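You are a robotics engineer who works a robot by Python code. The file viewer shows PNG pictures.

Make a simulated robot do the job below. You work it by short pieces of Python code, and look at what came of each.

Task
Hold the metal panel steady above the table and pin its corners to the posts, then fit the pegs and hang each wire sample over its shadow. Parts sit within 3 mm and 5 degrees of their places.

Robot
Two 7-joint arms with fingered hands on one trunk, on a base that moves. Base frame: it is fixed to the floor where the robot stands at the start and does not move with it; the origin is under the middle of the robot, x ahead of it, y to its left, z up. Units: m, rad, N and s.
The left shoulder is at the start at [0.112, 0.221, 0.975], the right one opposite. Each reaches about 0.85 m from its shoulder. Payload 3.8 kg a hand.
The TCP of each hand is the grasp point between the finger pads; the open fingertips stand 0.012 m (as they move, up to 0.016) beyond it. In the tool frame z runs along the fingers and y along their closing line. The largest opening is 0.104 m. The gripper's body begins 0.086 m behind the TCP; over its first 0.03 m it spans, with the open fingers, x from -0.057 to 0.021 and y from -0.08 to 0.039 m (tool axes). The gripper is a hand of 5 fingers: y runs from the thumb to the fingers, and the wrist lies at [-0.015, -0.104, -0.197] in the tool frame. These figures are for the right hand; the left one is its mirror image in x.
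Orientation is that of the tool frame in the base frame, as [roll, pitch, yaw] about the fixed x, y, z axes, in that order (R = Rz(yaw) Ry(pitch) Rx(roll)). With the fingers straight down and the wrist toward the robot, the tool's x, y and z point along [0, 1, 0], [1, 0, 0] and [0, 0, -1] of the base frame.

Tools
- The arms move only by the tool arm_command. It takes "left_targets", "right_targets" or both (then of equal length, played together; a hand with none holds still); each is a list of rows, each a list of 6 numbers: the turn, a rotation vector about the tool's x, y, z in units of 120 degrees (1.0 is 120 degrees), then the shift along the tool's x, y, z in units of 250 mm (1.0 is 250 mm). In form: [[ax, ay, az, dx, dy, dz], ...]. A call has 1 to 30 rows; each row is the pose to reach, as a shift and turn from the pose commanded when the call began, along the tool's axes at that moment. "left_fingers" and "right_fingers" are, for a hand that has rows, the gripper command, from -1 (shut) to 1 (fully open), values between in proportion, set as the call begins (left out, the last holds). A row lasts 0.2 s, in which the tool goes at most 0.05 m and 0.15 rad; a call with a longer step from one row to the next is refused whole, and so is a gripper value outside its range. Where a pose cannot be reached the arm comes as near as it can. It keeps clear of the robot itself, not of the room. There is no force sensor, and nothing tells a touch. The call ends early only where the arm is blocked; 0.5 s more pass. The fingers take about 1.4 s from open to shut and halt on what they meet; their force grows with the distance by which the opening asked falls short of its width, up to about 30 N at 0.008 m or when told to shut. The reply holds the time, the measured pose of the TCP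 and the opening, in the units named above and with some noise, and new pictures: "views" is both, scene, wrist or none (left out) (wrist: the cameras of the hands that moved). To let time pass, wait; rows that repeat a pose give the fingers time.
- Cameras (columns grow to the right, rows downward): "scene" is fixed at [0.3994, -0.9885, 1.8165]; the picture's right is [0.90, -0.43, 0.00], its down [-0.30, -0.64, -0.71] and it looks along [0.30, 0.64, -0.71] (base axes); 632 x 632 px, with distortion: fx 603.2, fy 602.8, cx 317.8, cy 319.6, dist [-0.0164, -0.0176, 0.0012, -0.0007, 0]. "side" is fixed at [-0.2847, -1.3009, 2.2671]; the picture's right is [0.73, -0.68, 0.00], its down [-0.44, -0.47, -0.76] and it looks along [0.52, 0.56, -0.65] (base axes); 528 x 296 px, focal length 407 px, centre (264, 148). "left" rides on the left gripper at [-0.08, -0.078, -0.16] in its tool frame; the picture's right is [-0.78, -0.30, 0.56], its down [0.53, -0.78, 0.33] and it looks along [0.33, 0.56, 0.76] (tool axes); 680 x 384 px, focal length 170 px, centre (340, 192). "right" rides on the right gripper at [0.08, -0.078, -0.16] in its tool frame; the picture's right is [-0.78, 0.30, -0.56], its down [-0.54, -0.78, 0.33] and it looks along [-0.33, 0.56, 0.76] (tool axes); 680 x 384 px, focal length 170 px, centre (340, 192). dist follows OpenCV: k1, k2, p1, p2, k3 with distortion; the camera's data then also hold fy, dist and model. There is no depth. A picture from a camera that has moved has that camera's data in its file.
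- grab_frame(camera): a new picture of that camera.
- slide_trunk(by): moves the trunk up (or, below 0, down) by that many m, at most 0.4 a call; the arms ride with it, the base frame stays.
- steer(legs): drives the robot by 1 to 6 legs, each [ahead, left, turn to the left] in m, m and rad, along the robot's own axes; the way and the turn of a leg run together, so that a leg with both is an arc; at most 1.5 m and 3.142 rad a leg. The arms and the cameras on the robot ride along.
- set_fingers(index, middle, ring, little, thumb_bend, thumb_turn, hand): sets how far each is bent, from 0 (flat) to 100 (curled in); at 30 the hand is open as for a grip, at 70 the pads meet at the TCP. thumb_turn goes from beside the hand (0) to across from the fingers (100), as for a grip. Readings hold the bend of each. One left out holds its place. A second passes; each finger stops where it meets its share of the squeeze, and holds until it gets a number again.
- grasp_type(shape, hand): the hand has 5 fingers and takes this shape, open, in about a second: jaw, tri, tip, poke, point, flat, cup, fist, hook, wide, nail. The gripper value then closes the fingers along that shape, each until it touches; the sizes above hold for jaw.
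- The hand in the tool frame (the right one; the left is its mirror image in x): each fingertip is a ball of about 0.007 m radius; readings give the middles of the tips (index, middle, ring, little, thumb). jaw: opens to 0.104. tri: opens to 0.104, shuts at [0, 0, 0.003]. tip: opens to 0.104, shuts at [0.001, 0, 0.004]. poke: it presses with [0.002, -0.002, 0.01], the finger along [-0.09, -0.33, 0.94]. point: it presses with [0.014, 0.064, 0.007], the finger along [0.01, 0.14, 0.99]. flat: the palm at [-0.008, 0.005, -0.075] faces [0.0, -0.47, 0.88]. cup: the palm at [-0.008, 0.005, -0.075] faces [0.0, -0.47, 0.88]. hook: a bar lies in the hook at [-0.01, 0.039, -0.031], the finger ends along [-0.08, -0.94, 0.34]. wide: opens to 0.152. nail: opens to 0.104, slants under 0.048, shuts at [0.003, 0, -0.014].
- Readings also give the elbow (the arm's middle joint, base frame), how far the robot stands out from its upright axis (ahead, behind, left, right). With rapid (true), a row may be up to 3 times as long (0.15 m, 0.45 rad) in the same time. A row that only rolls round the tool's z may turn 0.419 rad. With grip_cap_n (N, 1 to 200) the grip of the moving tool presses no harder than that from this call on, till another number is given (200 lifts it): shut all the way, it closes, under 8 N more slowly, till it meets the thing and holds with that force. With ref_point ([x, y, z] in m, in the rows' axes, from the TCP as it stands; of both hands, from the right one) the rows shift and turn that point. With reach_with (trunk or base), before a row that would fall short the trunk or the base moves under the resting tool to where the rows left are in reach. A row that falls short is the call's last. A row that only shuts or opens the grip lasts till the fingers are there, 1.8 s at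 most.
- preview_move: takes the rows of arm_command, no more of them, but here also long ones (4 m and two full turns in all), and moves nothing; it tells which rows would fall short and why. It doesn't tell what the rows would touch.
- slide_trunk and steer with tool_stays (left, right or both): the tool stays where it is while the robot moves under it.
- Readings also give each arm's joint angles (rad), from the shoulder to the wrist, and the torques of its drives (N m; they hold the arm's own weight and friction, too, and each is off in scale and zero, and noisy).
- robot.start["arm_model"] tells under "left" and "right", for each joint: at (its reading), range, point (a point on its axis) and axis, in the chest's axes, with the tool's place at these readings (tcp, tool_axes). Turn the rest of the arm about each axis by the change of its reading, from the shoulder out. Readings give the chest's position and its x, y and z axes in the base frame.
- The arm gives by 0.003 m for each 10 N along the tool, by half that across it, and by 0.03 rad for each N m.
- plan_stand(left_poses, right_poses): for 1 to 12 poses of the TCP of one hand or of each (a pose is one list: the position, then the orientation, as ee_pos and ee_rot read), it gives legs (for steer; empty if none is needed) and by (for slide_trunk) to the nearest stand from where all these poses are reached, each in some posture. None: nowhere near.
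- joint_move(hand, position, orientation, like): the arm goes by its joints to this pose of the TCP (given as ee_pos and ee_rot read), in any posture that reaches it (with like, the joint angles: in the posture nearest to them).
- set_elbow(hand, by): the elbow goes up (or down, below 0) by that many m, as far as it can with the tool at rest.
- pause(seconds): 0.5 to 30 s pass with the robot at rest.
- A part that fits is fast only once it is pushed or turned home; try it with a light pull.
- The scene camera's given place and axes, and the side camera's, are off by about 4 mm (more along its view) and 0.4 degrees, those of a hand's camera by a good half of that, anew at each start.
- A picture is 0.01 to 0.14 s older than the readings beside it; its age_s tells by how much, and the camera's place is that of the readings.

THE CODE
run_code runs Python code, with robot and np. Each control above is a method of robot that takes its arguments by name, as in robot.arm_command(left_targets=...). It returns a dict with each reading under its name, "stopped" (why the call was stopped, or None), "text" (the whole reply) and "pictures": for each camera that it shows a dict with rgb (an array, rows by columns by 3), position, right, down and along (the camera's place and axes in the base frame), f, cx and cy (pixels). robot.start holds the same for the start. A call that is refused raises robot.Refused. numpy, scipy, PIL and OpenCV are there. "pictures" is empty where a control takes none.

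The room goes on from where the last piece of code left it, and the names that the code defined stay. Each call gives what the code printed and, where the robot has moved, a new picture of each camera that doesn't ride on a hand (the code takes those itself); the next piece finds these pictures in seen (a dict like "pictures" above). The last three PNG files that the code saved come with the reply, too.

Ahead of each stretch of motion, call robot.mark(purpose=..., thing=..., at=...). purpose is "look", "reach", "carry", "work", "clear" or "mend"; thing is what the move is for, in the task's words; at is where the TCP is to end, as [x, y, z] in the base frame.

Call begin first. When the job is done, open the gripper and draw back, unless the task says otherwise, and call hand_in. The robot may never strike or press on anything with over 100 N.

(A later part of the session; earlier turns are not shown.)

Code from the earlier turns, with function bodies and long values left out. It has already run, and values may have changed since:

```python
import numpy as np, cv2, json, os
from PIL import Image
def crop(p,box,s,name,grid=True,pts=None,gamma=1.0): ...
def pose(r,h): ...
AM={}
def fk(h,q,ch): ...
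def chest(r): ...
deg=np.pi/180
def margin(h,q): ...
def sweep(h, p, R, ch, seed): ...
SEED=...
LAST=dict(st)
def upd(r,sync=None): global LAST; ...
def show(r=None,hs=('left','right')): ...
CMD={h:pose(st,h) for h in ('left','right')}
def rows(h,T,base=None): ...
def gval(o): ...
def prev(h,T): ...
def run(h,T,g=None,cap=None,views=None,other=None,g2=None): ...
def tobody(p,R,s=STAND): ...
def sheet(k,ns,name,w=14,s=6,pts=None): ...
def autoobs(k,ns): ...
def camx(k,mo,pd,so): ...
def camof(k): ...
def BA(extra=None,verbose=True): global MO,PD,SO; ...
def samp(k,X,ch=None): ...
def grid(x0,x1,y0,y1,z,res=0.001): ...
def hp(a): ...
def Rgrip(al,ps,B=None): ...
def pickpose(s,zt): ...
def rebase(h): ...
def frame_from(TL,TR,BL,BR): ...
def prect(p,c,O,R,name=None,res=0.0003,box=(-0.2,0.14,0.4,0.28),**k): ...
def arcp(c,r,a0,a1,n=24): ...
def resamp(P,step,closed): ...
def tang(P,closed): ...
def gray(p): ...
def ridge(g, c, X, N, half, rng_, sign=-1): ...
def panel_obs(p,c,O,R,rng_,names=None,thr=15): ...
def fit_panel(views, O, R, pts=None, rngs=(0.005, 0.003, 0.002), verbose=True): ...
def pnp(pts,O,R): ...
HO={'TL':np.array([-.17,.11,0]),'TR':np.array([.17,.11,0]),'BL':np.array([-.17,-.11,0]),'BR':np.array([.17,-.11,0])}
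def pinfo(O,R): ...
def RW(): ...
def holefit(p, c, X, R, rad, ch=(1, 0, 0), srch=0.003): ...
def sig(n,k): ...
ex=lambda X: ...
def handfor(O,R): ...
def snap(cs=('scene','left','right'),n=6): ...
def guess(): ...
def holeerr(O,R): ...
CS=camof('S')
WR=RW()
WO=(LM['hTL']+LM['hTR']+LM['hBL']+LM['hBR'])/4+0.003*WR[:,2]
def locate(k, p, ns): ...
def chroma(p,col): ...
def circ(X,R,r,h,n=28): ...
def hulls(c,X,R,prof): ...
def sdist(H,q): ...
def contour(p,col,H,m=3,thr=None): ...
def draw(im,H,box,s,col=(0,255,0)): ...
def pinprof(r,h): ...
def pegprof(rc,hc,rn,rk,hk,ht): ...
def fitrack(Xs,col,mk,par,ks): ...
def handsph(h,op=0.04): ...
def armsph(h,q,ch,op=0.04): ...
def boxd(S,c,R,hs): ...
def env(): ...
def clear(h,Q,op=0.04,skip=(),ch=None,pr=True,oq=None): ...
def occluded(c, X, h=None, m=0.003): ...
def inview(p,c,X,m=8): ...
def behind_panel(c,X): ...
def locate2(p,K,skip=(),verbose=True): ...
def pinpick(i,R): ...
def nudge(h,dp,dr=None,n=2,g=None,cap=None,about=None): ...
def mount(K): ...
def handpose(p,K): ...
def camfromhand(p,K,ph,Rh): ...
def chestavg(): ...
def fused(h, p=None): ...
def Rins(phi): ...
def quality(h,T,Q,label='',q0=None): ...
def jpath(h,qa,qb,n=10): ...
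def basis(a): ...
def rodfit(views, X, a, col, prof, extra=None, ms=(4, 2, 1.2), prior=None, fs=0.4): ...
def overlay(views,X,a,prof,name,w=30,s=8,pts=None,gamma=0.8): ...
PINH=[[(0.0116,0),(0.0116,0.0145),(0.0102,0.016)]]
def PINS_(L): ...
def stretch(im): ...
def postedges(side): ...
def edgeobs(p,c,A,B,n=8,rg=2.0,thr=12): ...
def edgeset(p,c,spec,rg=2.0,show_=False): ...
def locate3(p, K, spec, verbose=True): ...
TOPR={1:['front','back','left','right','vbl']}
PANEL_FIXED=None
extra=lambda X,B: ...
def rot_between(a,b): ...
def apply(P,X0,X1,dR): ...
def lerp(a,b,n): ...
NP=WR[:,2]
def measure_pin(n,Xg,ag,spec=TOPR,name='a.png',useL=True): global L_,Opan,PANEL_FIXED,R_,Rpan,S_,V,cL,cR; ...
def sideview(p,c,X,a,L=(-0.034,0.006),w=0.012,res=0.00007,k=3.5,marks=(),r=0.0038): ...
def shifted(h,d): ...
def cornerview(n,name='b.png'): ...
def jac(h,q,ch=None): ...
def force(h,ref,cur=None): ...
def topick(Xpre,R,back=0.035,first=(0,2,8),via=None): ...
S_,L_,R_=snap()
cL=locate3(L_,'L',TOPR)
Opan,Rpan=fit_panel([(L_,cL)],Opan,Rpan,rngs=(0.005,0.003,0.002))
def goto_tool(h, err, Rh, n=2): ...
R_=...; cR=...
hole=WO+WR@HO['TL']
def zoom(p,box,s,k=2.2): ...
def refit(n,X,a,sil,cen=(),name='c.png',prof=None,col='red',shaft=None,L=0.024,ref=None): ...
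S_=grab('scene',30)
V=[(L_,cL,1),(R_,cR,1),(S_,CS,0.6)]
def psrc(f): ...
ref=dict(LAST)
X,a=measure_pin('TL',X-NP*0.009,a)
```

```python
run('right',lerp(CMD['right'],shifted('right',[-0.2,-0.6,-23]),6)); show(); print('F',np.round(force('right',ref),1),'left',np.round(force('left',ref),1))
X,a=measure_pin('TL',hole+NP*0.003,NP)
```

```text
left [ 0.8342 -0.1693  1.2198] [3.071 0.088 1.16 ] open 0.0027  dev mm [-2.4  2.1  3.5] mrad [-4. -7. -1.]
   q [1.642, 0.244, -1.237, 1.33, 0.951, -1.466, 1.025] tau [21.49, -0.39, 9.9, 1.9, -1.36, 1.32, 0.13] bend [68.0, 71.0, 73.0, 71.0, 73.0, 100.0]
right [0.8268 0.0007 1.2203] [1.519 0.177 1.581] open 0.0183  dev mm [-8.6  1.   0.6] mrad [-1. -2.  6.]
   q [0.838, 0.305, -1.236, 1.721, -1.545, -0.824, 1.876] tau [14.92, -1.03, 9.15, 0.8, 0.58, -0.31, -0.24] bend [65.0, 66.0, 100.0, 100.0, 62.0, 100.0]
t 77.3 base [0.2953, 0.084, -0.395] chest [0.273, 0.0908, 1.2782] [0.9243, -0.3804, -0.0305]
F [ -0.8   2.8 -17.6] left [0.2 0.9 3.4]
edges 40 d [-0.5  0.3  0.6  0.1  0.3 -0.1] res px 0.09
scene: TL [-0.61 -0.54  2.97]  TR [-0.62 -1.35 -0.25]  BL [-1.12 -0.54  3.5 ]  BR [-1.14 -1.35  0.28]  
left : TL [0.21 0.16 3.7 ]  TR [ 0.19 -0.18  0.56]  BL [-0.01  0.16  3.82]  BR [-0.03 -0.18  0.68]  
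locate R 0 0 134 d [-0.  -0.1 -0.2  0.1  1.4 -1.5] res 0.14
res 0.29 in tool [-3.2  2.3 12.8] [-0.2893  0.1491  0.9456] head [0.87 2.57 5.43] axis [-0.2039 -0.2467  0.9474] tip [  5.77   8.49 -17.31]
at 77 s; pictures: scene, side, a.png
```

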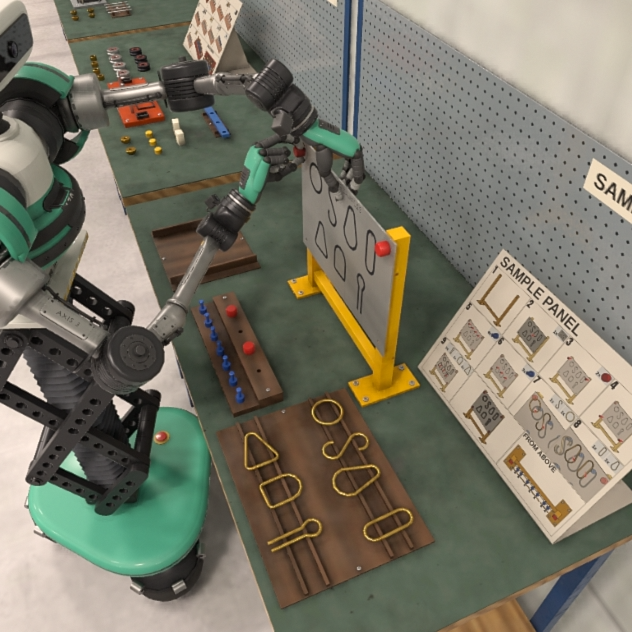

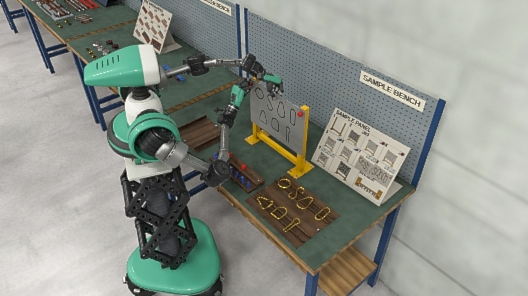

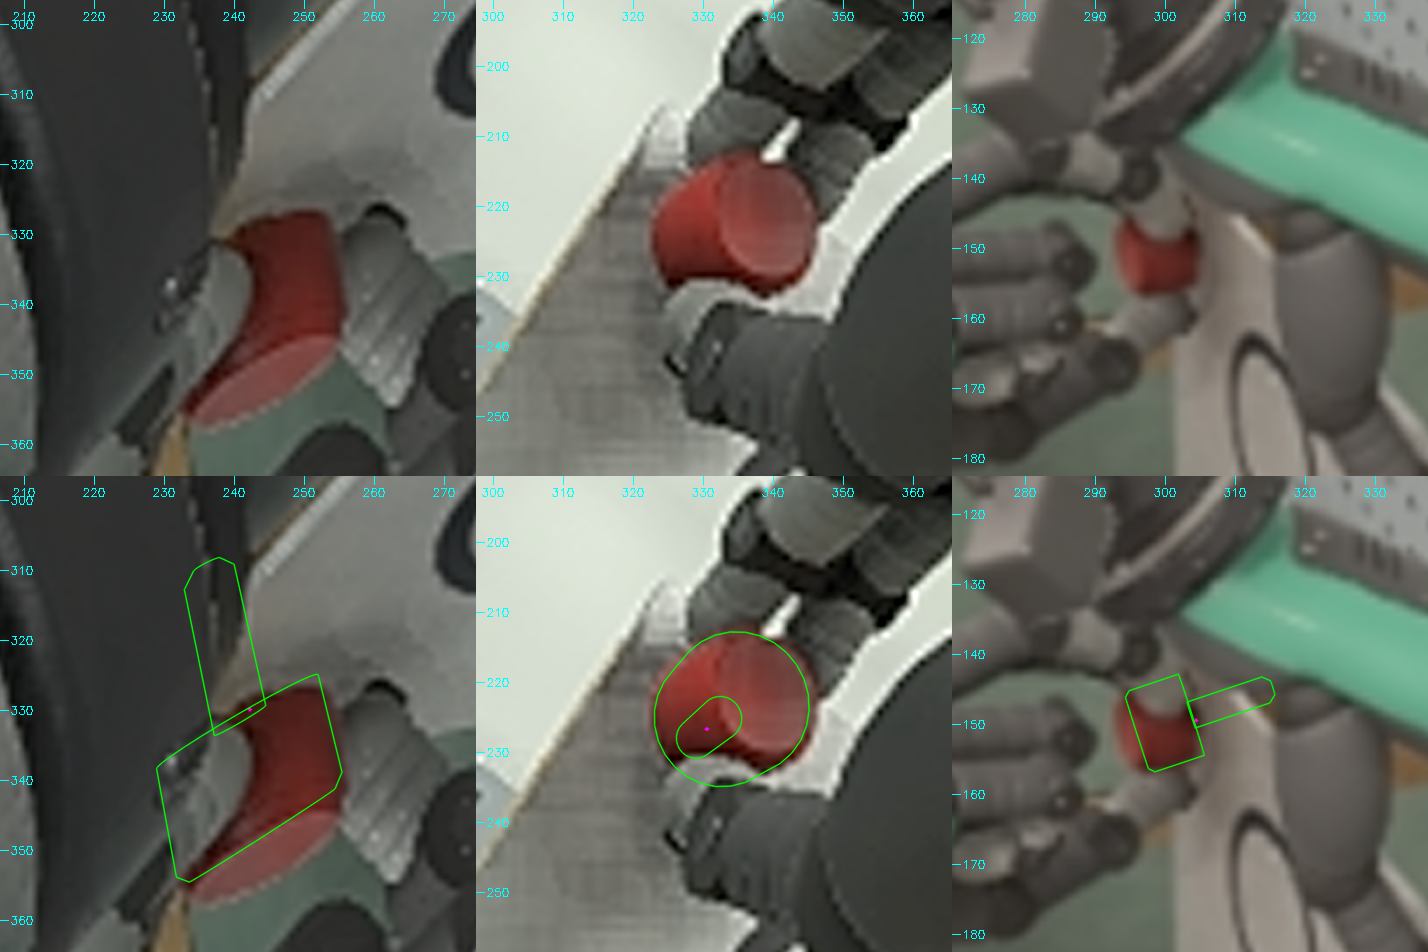

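```python
def seatfit(Xh,n0,col='red',prof=None,name='c.png',views=None,sa=0.03,ms=(3,2,1.2),w=26,s=9,depth=0.006):
    prof=prof or PINH; views=views or V; best_=None
    prior=lambda X,B: np.r_[((X-B[:,2]*(((X-Xh)@NP+depth)/(B[:,2]@NP))-Xh)@WR)[:2]/0.0001,(B[:,2]@WR)[:2]/sa*3]
    for d in n0:
        X,a,res=rodfit(views,Xh+NP*d/1e3,NP,col,prof,None,ms=ms,prior=prior,fs=0.7)
        print('start',d,'res %.2f'%res,'head',np.round((X-Xh)@WR*1e3,2),'axis',np.round(a@WR,3))
        if best_ is None or res<best_[2]: best_=(X,a,res)
    X,a,res=best_; overlay(views,X,a,prof,name,w=w,s=s); return X,a
X,a=seatfit(hole,[3,5,7])
```

```text
start 3 res 0.31 head [0.46 1.99 3.33] axis [-0.001 -0.001  1.   ]
start 5 res 0.23 head [0.17 0.21 6.9 ] axis [-0.118  0.014  0.993]
start 7 res 0.24 head [0.08 0.25 6.96] axis [-0.108  0.017  0.994]
at 77 s; pictures: c.png
```

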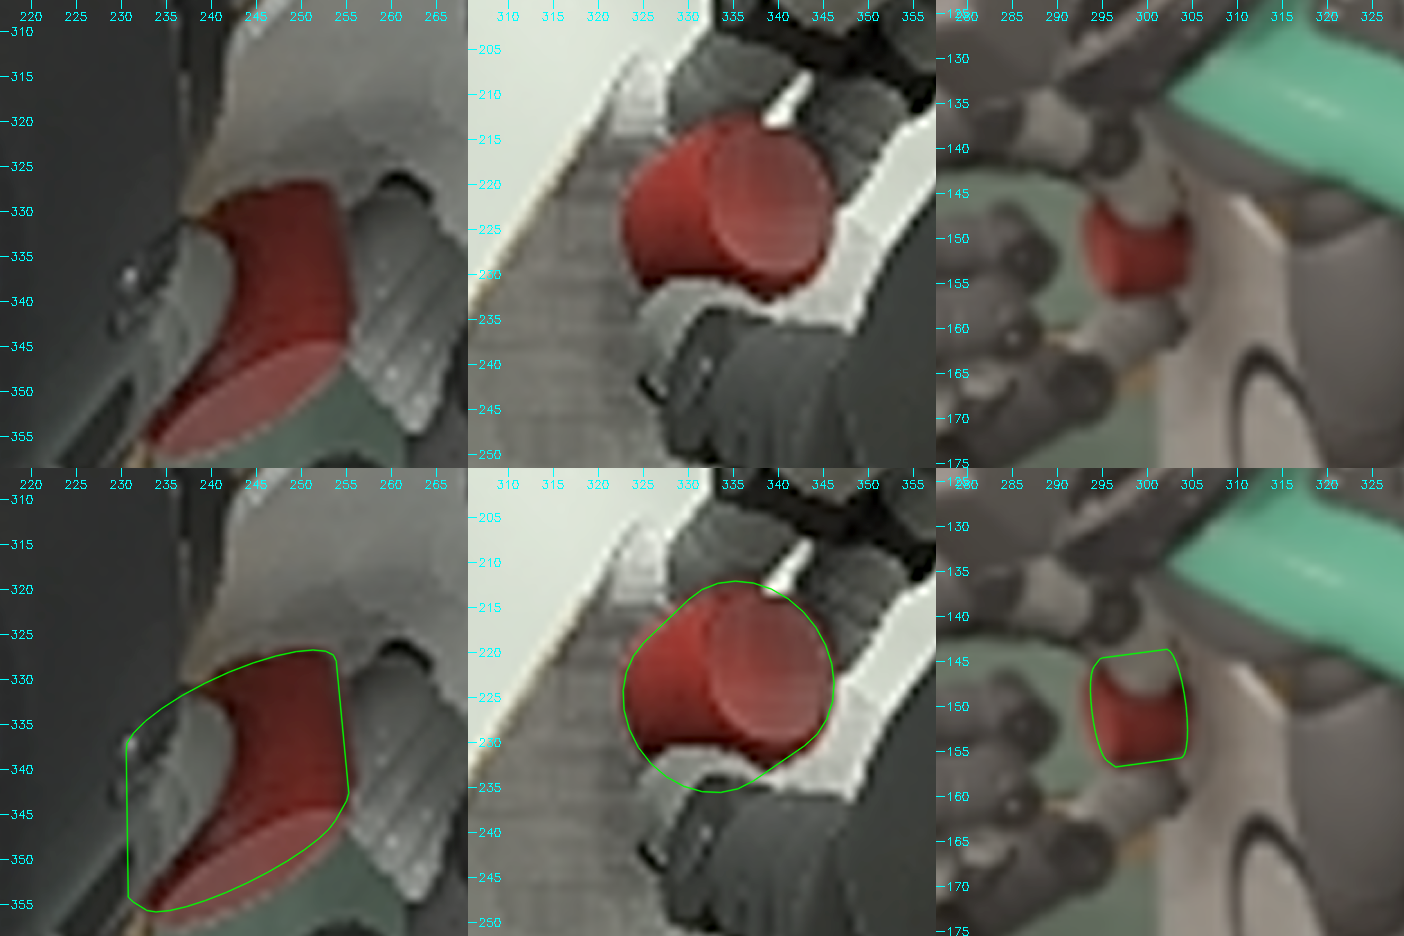

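```python
Tr=lerp(CMD['right'],shifted('right',[0.8,-1.0,-7]),3); Tl=lerp(CMD['left'],shifted('left',[1.5,-1.0,-3.5]),3)
run('right',Tr,other=Tl); show(); print('F',np.round(force('right',ref),1),'left',np.round(force('left',ref),1))
def look(spec=TOPR,useL=True,verbose=True):
    global S_,L_,R_,cL,cR,Opan,Rpan,PANEL_FIXED,V
    S_,L_,R_=snap(); cL=locate3(L_,'L',spec,verbose=verbose)
    O,R=fit_panel([(S_,CS)],Opan,Rpan,rngs=(0.005,0.003,0.002),verbose=False); print('scene:',end=' '); holeerr(O,R)
    Opan,Rpan=fit_panel([(L_,cL)],O,R,rngs=(0.005,0.003,0.002),verbose=False); print('left :',end=' '); holeerr(Opan,Rpan)
    PANEL_FIXED=(Opan,Rpan); cR=locate2(R_,'R',verbose=verbose); PANEL_FIXED=None
    V=[(L_,cL,1),(R_,cR,1),(S_,CS,0.6)]
look(); X,a=seatfit(hole,[0.5,2.5,4.5]); print('TCP n',(pose(LAST,'right')[0]-hole)@WR*1e3)
```

```text
left [ 0.8337 -0.1712  1.2184] [3.07  0.088 1.16 ] open 0.0027  dev mm [-6.3  1.8  3.1] mrad [-5. -8. -1.]
   q [1.641, 0.237, -1.239, 1.312, 0.949, -1.459, 1.016] tau [21.56, -0.7, 10.08, 2.06, -1.49, 2.01, 0.23] bend [68.0, 71.0, 73.0, 71.0, 73.0, 100.0]
right [ 0.8307 -0.0004  1.2206] [1.519 0.178 1.581] open 0.0176  dev mm [-11.6   1.    1.9] mrad [-2. -2.  6.]
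   q [0.848, 0.295, -1.236, 1.691, -1.552, -0.82, 1.899] tau [15.04, -0.99, 8.84, -0.1, 0.81, -0.06, -0.24] bend [65.0, 66.0, 100.0, 100.0, 62.0, 100.0]
t 78.4 base [0.2954, 0.084, -0.395] chest [0.2723, 0.0919, 1.2765] [0.9244, -0.3803, -0.0293]
F [ -1.6   2.2 -20.6] left [3.2 0.9 1.8]
edges 39 d [ 0.3  0.4 -0.3  0.  -0.2 -0.2] res px 0.11
scene: TL [-0.4  -1.27 -0.25]  TR [-0.4  -1.84 -0.4 ]  BL [-0.77 -1.27 -0.27]  BR [-0.77 -1.84 -0.41]  
left : TL [ 0.68 -0.54  0.33]  TR [ 0.68 -0.88  0.17]  BL [ 0.45 -0.54  0.31]  BR [ 0.45 -0.88  0.15]  
locate R 0 0 113 d [ 0.2  0.2  1.2 -0.   1.9 -1.5] res 0.17
start 0.5 res 0.37 head [ 1.39 -0.18 -0.26] axis [-0.227 -0.032  0.973]
start 2.5 res 0.37 head [ 1.39 -0.18 -0.26] axis [-0.227 -0.032  0.973]
start 4.5 res 0.36 head [ 1.19 -0.17 -0.14] axis [-0.208 -0.031  0.978]
TCP n [-0.2397  0.4535 13.8884]
at 78 s; pictures: scene, side, c.png
```

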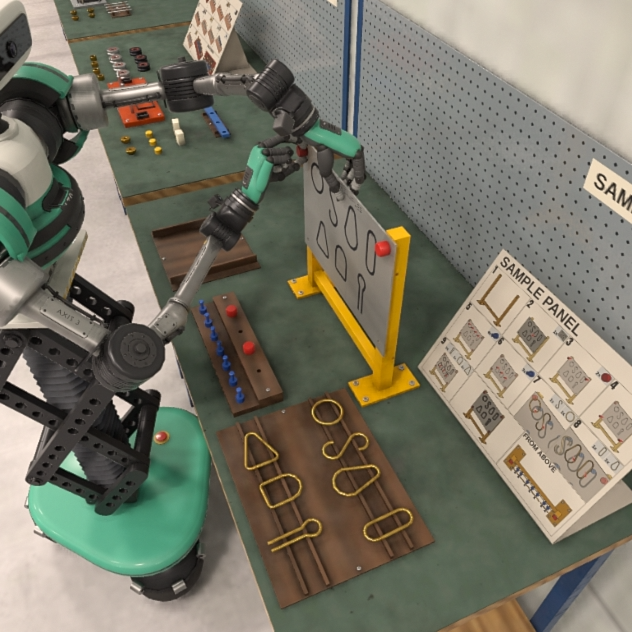

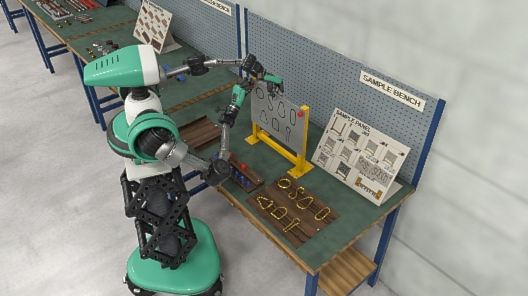

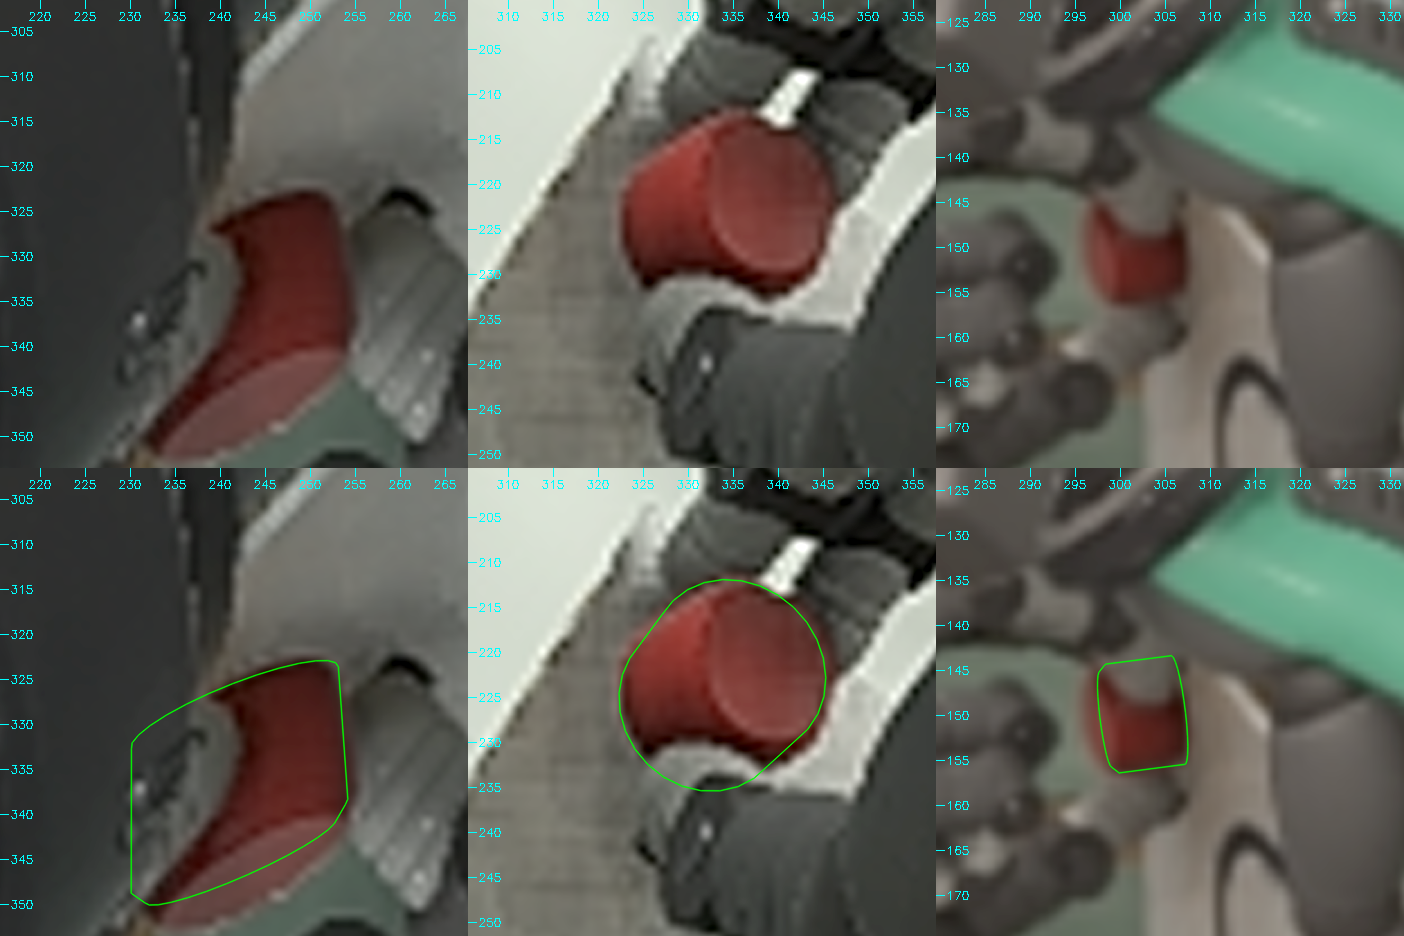

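```python
Lp,Rp_,Sp=L_,R_,S_; LASTp=LAST
Tr=lerp(CMD['right'],shifted('right',[0.5,-0.8,-6]),3); Tl=lerp(CMD['left'],shifted('left',[-0.5,0,-1.5]),3)
run('right',Tr,other=Tl); show(); print('F',np.round(force('right',ref),1),'left',np.round(force('left',ref),1))
look(); print('TCP n',(pose(LAST,'right')[0]-hole)@WR*1e3)
def both(pairs,name,s=11,gamma=0.8):
    Image.fromarray(np.vstack([np.hstack([crop(p,b,s,None,gamma=gamma) for p,b in row]) for row in pairs])).save(name)
both([[(Lp,(222,312,266,358)),(Rp_,(312,200,356,246)),(Sp,(282,128,326,174))],[(L_,(222,312,266,358)),(R_,(312,200,356,246)),(S_,(282,128,326,174))]],'a.png',s=10)
```

```text
!! short by 0.017568518334209457
clock: 79.3
left_ee_pos: [0.8338, -0.1711, 1.2186]
left_ee_rot: [3.07, 0.084, 1.162]
left_opening: 0.0017
left_shape: jaw
left_bend: [68.0, 71.0, 73.0, 71.0, 73.0, 100.0]
left_fingertips: [[-0.0055, 0.0115, 0.0033], [0.014, 0.0036, 0.0029], [0.026, -0.0004, -0.0033], [0.0415, 0.0063, -0.0134], [-0.0004, -0.0037, 0.0018]]
left_joint angles: [1.641, 0.239, -1.239, 1.307, 0.948, -1.457, 1.012]
left_joint torques: [21.33, -1.27, 10.08, 2.22, -1.17, 1.96, 0.18]
left_elbow: [0.6801, 0.2099, 1.2988]
right_ee_pos: [0.831, -0.0006, 1.2206]
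right_ee_rot: [1.523, 0.175, 1.583]
right_opening: 0.0177
right
left [ 0.8338 -0.1711  1.2186] [3.07  0.084 1.162] open 0.0017  dev mm [-7.7  1.5  3.3] mrad [ -1. -10.   1.]
   q [1.641, 0.239, -1.239, 1.307, 0.948, -1.457, 1.012] tau [21.33, -1.27, 10.08, 2.22, -1.17, 1.96, 0.18] bend [68.0, 71.0, 73.0, 71.0, 73.0, 100.0]
right [ 0.831  -0.0006  1.2206] [1.523 0.175 1.583] open 0.0177  dev mm [0. 0. 0.] mrad [0. 0. 0.]
   q [0.85, 0.291, -1.234, 1.684, -1.548, -0.813, 1.902] tau [16.98, -1.1, 10.5, -2.41, 1.3, 0.14, -0.35] bend [65.0, 66.0, 100.0, 100.0, 62.0, 100.0]
t 79.3 base [0.2953, 0.0839, -0.395] chest [0.2697, 0.0921, 1.2775] [0.9244, -0.3805, -0.0277]
F [ -3.1   4.4 -32.5] left [3.1 0.6 3. ]
edges 40 d [-0.2  0.4 -0.4  0.1  0.1 -0.3] res px 0.06
scene: TL [-0.37 -1.23 -0.24]  TR [-0.37 -1.76 -0.33]  BL [-0.71 -1.23 -0.25]  BR [-0.71 -1.76 -0.35]  
left : TL [ 0.47 -0.61  0.23]  TR [ 0.47 -0.67  0.34]  BL [ 0.43 -0.61  0.18]  BR [ 0.43 -0.67  0.3 ]  
locate R 0 0 120 d [ 0.3  0.1  0.5 -0.3  2.7 -0.8] res 0.18
TCP n [-0.052   0.4535 13.5805]
at 79 s; pictures: scene, side, a.png
```

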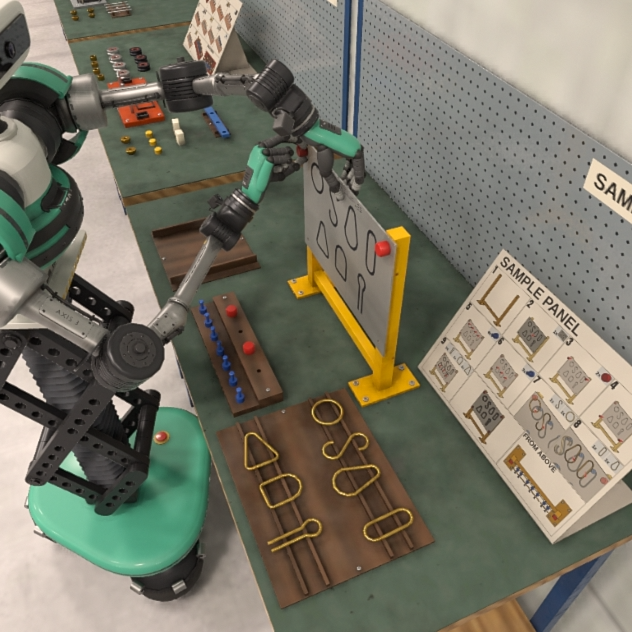

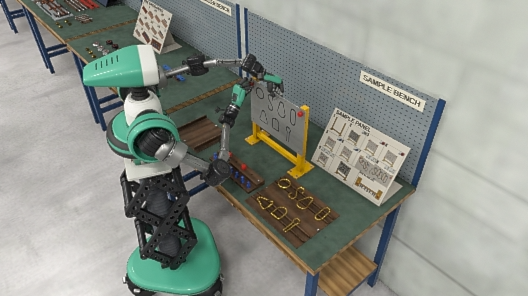

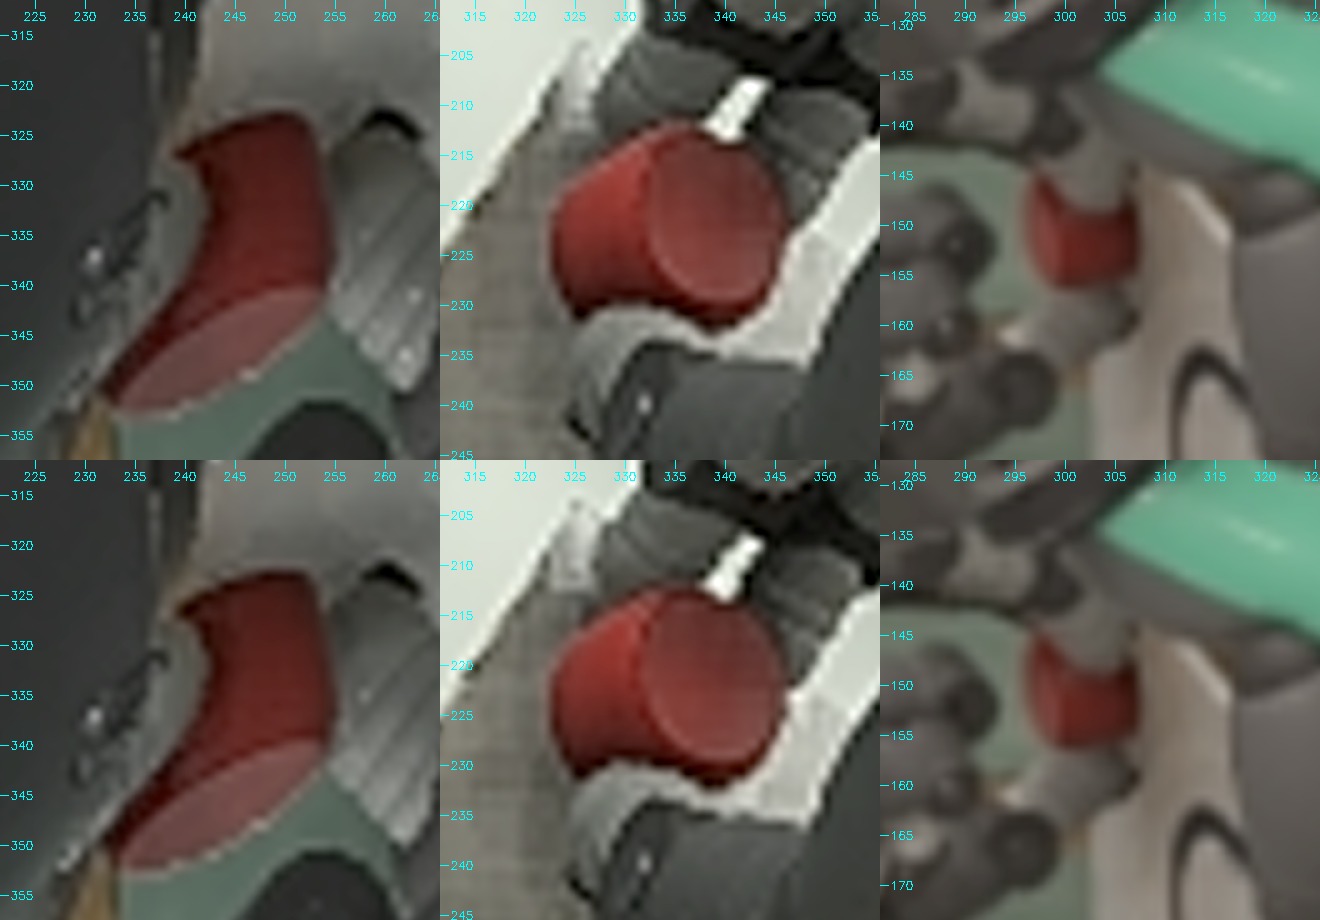

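```python
print(LAST['text'][600:] if 'text' in LAST else LAST.keys()); print(LAST['stopped'])
CMD['right']=Tr[-1]
def run(h,T,g=None,cap=None,views=None,other=None,g2=None,tol=0.025):
    i=0; r=None; o='left' if h=='right' else 'right'
    while i<len(T):
        part=T[i:i+30]; kw={h+'_targets':rows(h,part)}
        if other: kw[o+'_targets']=rows(o,other[i:i+30])
        if i==0:
            if g is not None: kw[h+'_fingers']=g
            if g2 is not None: kw[o+'_fingers']=g2
            if cap: kw['grip_cap_n']=cap
        r=upd(robot.arm_command(**kw)); CMD[h]=part[-1]
        if other: CMD[o]=other[i:i+30][-1]
        e=np.linalg.norm(pose(r,h)[0]-part[-1][0])
        if r['stopped'] or e>tol:
            print('!! short by',e); print(r['text'][:300],'...',r['text'][-500:]); CMD[h]=pose(r,h); break
        i+=30
    return r
print('cmd n',(CMD['right'][0]-hole)@WR*1e3)
r=robot.preview_move(right_targets=[[0,0,0,0,0,0]]); print(r['text'])
```

```text
_shape: tri
right_bend: [65.0, 66.0, 100.0, 100.0, 62.0, 100.0]
right_fingertips: [[0.0092, 0.0127, 0.0047], [-0.0094, 0.0135, 0.0034], [-0.0252, -0.004, -0.0655], [-0.0359, -0.0064, -0.0704], [0.0001, -0.0174, 0.002]]
right_joint angles: [0.85, 0.291, -1.234, 1.684, -1.548, -0.813, 1.902]
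right_joint torques: [16.98, -1.1, 10.5, -2.41, 1.3, 0.14, -0.35]
right_elbow: [0.4068, -0.2647, 1.0875]
left joints allow a turn about the tool's z of: [1.571, -1.047]
right joints allow a turn about the tool's z of: [1.396, -2.618]
trunk travel left (down, up): [-0.349, 0.108]
robot x, y, heading: [0.2953, 0.0839, -0.395]
stands out: [0.642, 0.362, 0.345, 0.363]
chest position: [0.2697, 0.0921, 1.2775]
chest axes: [[0.9244, -0.3805, -0.0277], [0.3807, 0.9247, 0.0021], [0.0248, -0.0125, 0.9996]]
None
cmd n [ 0.7795 -2.2673 -3.7561]
every row is in reach
right fingertips at the last pose, as now bent (base frame): [[0.852, 0.009, 1.229], [0.851, -0.009, 1.232], [0.784, -0.028, 1.215], [0.779, -0.039, 1.215], [0.851, -0.005, 1.201]]
at 79 s; pictures: scene, side
```

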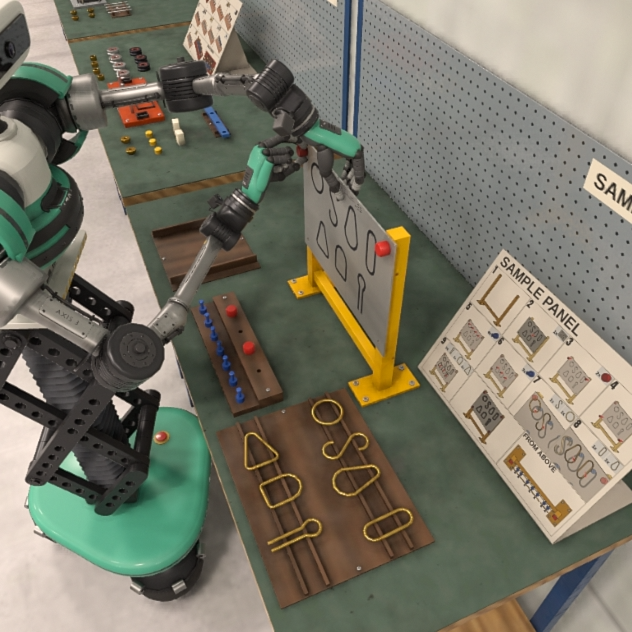

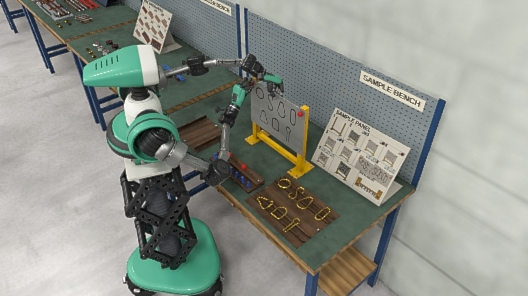

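```python
Lp,Rp_,Sp=L_,R_,S_
robot.mark(purpose='work',thing='top left pin (light pull)',at=[float(x) for x in shifted('right',[-0.8,1.7,23])[0]])
Tr=lerp(CMD['right'],shifted('right',[-0.8,1.7,23]),5); Tl=lerp(CMD['left'],shifted('left',[-1.0,0.6,6]),5)
run('right',Tr,other=Tl); show(); print('F',np.round(force('right',ref),1),'left',np.round(force('left',ref),1))
look(); print('TCP n',(pose(LAST,'right')[0]-hole)@WR*1e3)
both([[(Lp,(222,312,266,358)),(Rp_,(312,200,356,246)),(Sp,(282,128,326,174))],[(L_,(222,312,266,358)),(R_,(312,200,356,246)),(S_,(282,128,326,174))]],'a.png',s=10)
```

```text
left [ 0.8361 -0.1704  1.2181] [3.073 0.09  1.158] open 0.0009  dev mm [0.5 1.  2.2] mrad [-5. -5. -3.]
   q [1.641, 0.243, -1.236, 1.333, 0.948, -1.468, 1.028] tau [19.66, 0.84, 8.39, 0.44, -1.74, 1.05, 0.05] bend [68.0, 71.0, 73.0, 71.0, 73.0, 100.0]
right [ 0.8297 -0.001   1.2193] [1.522 0.179 1.575] open 0.0164  dev mm [ 4.4 -0.6 -0.3] mrad [-3.  1. -0.]
   q [0.845, 0.314, -1.244, 1.726, -1.534, -0.833, 1.874] tau [12.57, -2.0, 5.37, 4.81, -0.9, -0.83, 0.01] bend [64.0, 65.0, 100.0, 100.0, 62.0, 100.0]
t 80.8 base [0.2958, 0.084, -0.395] chest [0.2768, 0.0922, 1.2774] [0.9243, -0.3802, -0.0333]
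F [ 1.  -0.5  4. ] left [ 0.2 -2.8 -0. ]
edges 39 d [-0.   0.3  0.1  0.1 -0.1  0.4] res px 0.1
scene: TL [-0.42 -2.02 -0.27]  TR [-0.42 -2.14 -0.4 ]  BL [-0.5  -2.02 -0.29]  BR [-0.5  -2.14 -0.41]  
left : TL [ 0.76 -1.4   0.18]  TR [ 0.76 -1.37 -0.04]  BL [ 0.78 -1.4   0.29]  BR [ 0.78 -1.37  0.07]  
locate R 0 0 127 d [-0.5  0.4  1.2 -0.6  1.6 -1.7] res 0.17
TCP n [ 0.4002 -0.8465 14.8633]
at 81 s; pictures: scene, side, a.png
```

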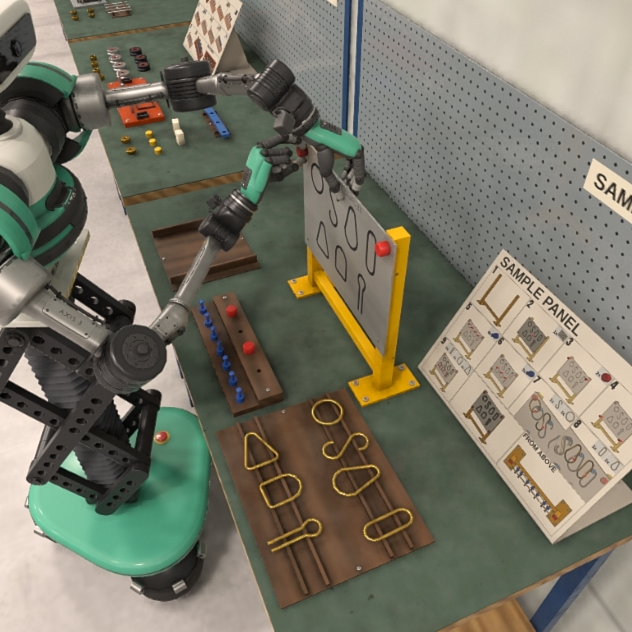

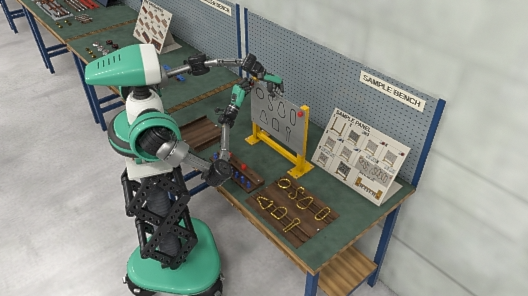

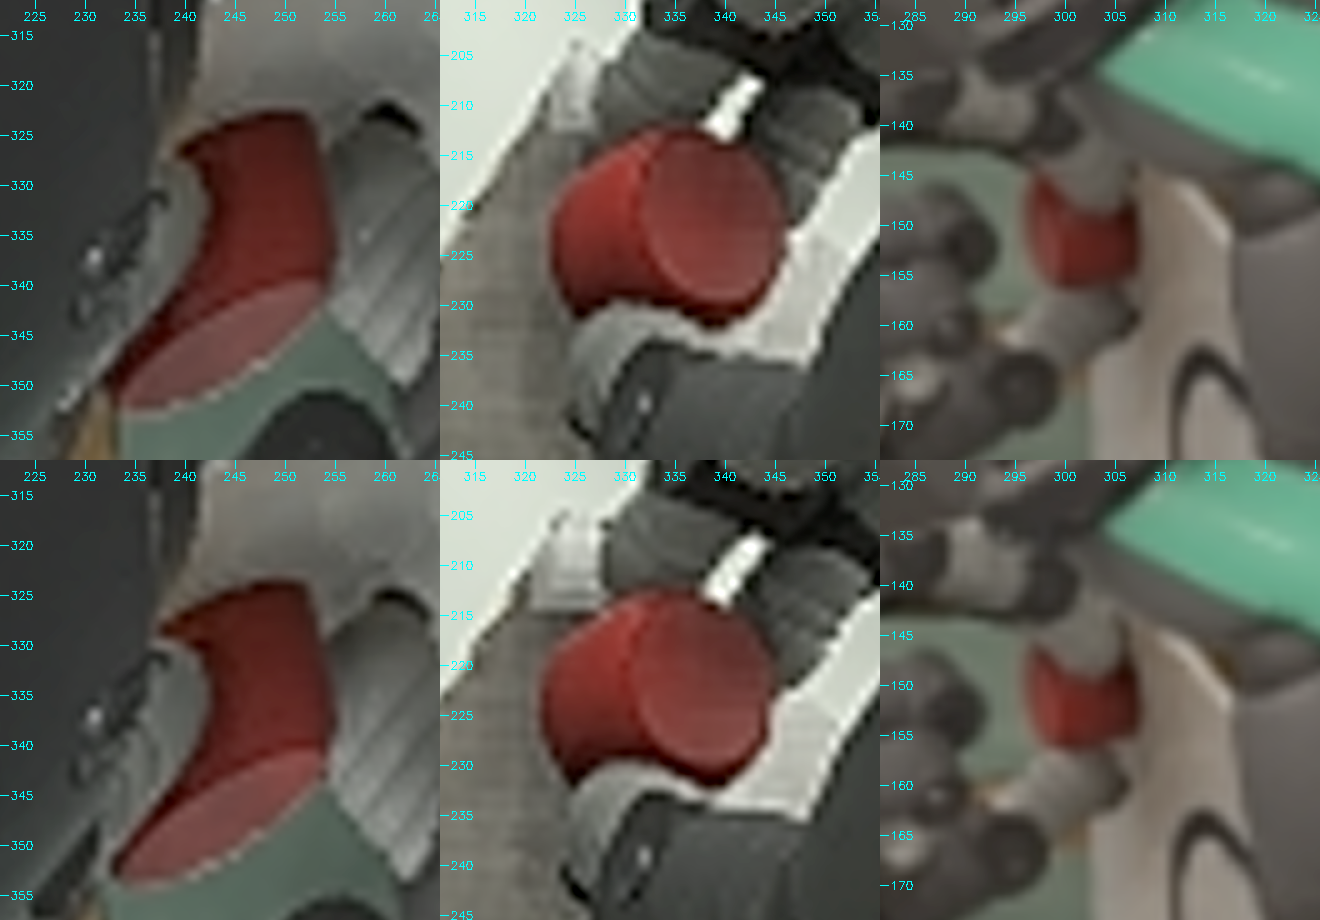

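```python
PININ=['TR','TL']
print(AM['right']['rng'].T, SEED['right'])
ch=chest(LAST); print('shoulder',fk('right',np.array(LAST['right_joint angles']),ch)[2][1],fk('left',np.array(LAST['left_joint angles']),ch)[2][1])
HW={n:WO+WR@HO[n] for n in HO}
def family(h,p,R,ch,op=0.02,skip=('panel','postL','postR'),seeds=None,oq=None):
    out=[]
    for s in seeds or SEED[h]:
        q,c=sweep(h,np.array(p,float),R,ch,np.array(s))
        if q is None: continue
        if any(np.abs(q-o[0]).max()<0.3 for o in out): continue
        out.append((q,c))
    for q,c in sorted(out,key=lambda a:a[1])[:3]:
        print('   ',np.round(q,2),'c %.2f m %.2f'%(c,margin(h,q)),'el',np.round(fk(h,q,ch)[2][3],2),end=' '); clear(h,[q],op,skip,ch,oq=oq)
    return out
for n in ('BR','BL'):
    for phi in (30,0,-30,-60,-90):
        print(n,phi); family('right',HW[n]+NP*0.014,Rins(phi*deg),ch)
```

```text
[[-1.1519 -0.4014 -2.5656  0.0349 -2.8623 -2.0071 -3.002 ]
 [ 2.9671  2.5656  2.5656  2.5133  2.8623  2.0071  3.002 ]] [array([ 0.9,  0.7, -0.8,  1.8,  0.3, -1.5,  1.3]), array([ 0.9   ,  0.7   , -0.8   ,  1.8   , -2.8416,  1.5   , -1.8416]), array([ 0.8,  0.3, -0.6,  1.6,  1.6,  1.1, -0.8]), array([ 0.8   ,  0.3   , -0.6   ,  1.6   , -1.5416, -1.1   ,  2.3416])]
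shoulder [ 0.2293 -0.1273  1.2764] [0.3975 0.2816 1.2761]
BR 30
    [ 0.45  0.43 -0.78  1.27  1.57  0.91  0.15] c 0.00 m 0.83 el [ 0.31 -0.27  1.03] clear mm: rack -33@0, rack2 -14@0, table -5@0, peg6 2@0, peg5 14@0, pin2 44@0
BR 0
    [ 0.34  0.34 -0.56  1.47  2.    0.78  0.02] c 0.00 m 0.75 el [ 0.3  -0.25  1.02] clear mm: rack 5@0, peg5 11@0, peg6 19@0, rack2 22@0, pin2 31@0, table 33@0
    [ 0.21  0.01 -0.18  1.47 -1.4  -0.47  3.  ] c 1.03 m 0.00 el [ 0.3  -0.16  0.99] clear mm: rack 6@0, belly 12@0, peg5 16@0, pin2 24@0, rack2 25@0, peg6 28@0
BR -30
    [ 0.22 -0.01 -0.13  1.61 -0.59 -0.64  2.62] c 0.11 m 0.38 el [ 0.31 -0.15  0.99] clear mm: belly 10@0, pin2 72@0, table 76@0, peg5 81@0, peg4 83@0, rack 84@0
    [ 0.23  0.08 -0.22  1.61  2.55  0.69 -0.4 ] c 0.15 m 0.31 el [ 0.3  -0.18  1.  ] clear mm: belly 26@0, pin2 67@0, table 76@0, peg4 77@0, peg5 78@0, rack 81@0
BR -60
    [ 0.27 -0.05 -0.02  1.67 -0.07 -0.89  2.55] c 0.09 m 0.35 el [ 0.33 -0.15  1.  ] clear mm: belly 9@0, table 83@0, rack 85@0, peg5 110@0, card 111@0, peg6 113@0
BR -90
    [ 0.88  0.88 -1.11  1.64 -2.47  0.62  0.57] c 0.04 m 0.40 el [ 0.3  -0.38  1.15] clear mm: table 90@0, rack 96@0, card 111@0, belly 130@0, peg6 141@0, rack2 143@0
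    [ 0.35  0.02  0.06  1.64  0.37 -1.1   2.71] c 0.20 m 0.29 el [ 0.34 -0.18  1.01] clear mm: belly 29@0, table 90@0, rack 96@0, card 111@0, peg6 123@0, peg5 129@0
BL 30
    [ 0.71 -0.15 -1.52  0.99  1.96  1.58 -0.11] c 0.26 m 0.25 el [ 0.42 -0.13  1.06] clear mm: table -11@0, rack -2@0, rack2 6@0, ptray 18@0, peg0 19@0, belly 24@0
    [ 0.6  -0.16 -1.34  0.99 -1.38 -1.48  3.  ] c 1.28 m 0.00 el [ 0.4  -0.12  1.04] clear mm: table -12@0, rack -1@0, belly 7@0, rack2 7@0, peg0 16@0, ptray 18@0
BL 0
    [ 0.67 -0.16 -1.39  1.13  2.17  1.56  0.13] c 0.27 m 0.24 el [ 0.42 -0.12  1.05] clear mm: ptray 12@0, belly 16@0, table 34@0, rack 48@0, rack2 57@0, peg0 57@0
    [ 1.41 -0.4  -2.39  1.13 -2.79  1.77  0.76] c 2.44 m 0.00 el [ 0.51 -0.1   1.2 ] clear mm: rack 38@0, ptray 40@0, peg0 43@0, rack2 49@0, table 50@0, pin0 81@0
BL -30
    [ 0.6  -0.13 -1.22  1.32  2.38  1.48  0.32] c 0.22 m 0.27 el [ 0.4  -0.13  1.04] clear mm: belly 14@0, ptray 66@0, table 76@0, rack 79@0, pin0 86@0, peg0 90@0
    [ 1.48 -0.26 -2.2   1.32 -2.71  1.61  1.09] c 1.12 m 0.14 el [ 0.52 -0.14  1.23] clear mm: table 76@0, peg0 79@0, rack 79@0, ptray 84@0, pin0 86@0, rack2 97@0
BL -60
    [ 0.53 -0.09 -1.06  1.51  2.62  1.35  0.5 ] c 0.42 m 0.24 el [ 0.39 -0.14  1.03] clear mm: belly 14@0, table 83@0, rack 84@0, pin0 97@0, ptray 101@0, peg1 113@0
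    [ 1.58 -0.12 -2.13  1.51 -2.62  1.34  1.46] c 0.46 m 0.24 el [ 0.52 -0.18  1.26] clear mm: table 83@0, rack 84@0, otherarm 88@0, pin0 97@0, ptray 101@0, peg0 105@0
BL -90
    [ 1.67  0.03 -2.14  1.65 -2.66  1.    1.89] c 0.39 m 0.20 el [ 0.51 -0.22  1.28] clear mm: table 90@0, rack 96@0, pin0 98@0, ptray 102@0, otherarm 108@0, peg0 120@0
    [ 0.36 -0.11 -0.82  1.65  2.86  1.14  0.54] c 1.24 m 0.00 el [ 0.35 -0.12  1.01] clear mm: belly -3@0, table 90@0, rack 96@0, pin0 98@0, ptray 102@0, peg1 121@0
at 81 s; pictures: none, as the robot has not moved
```

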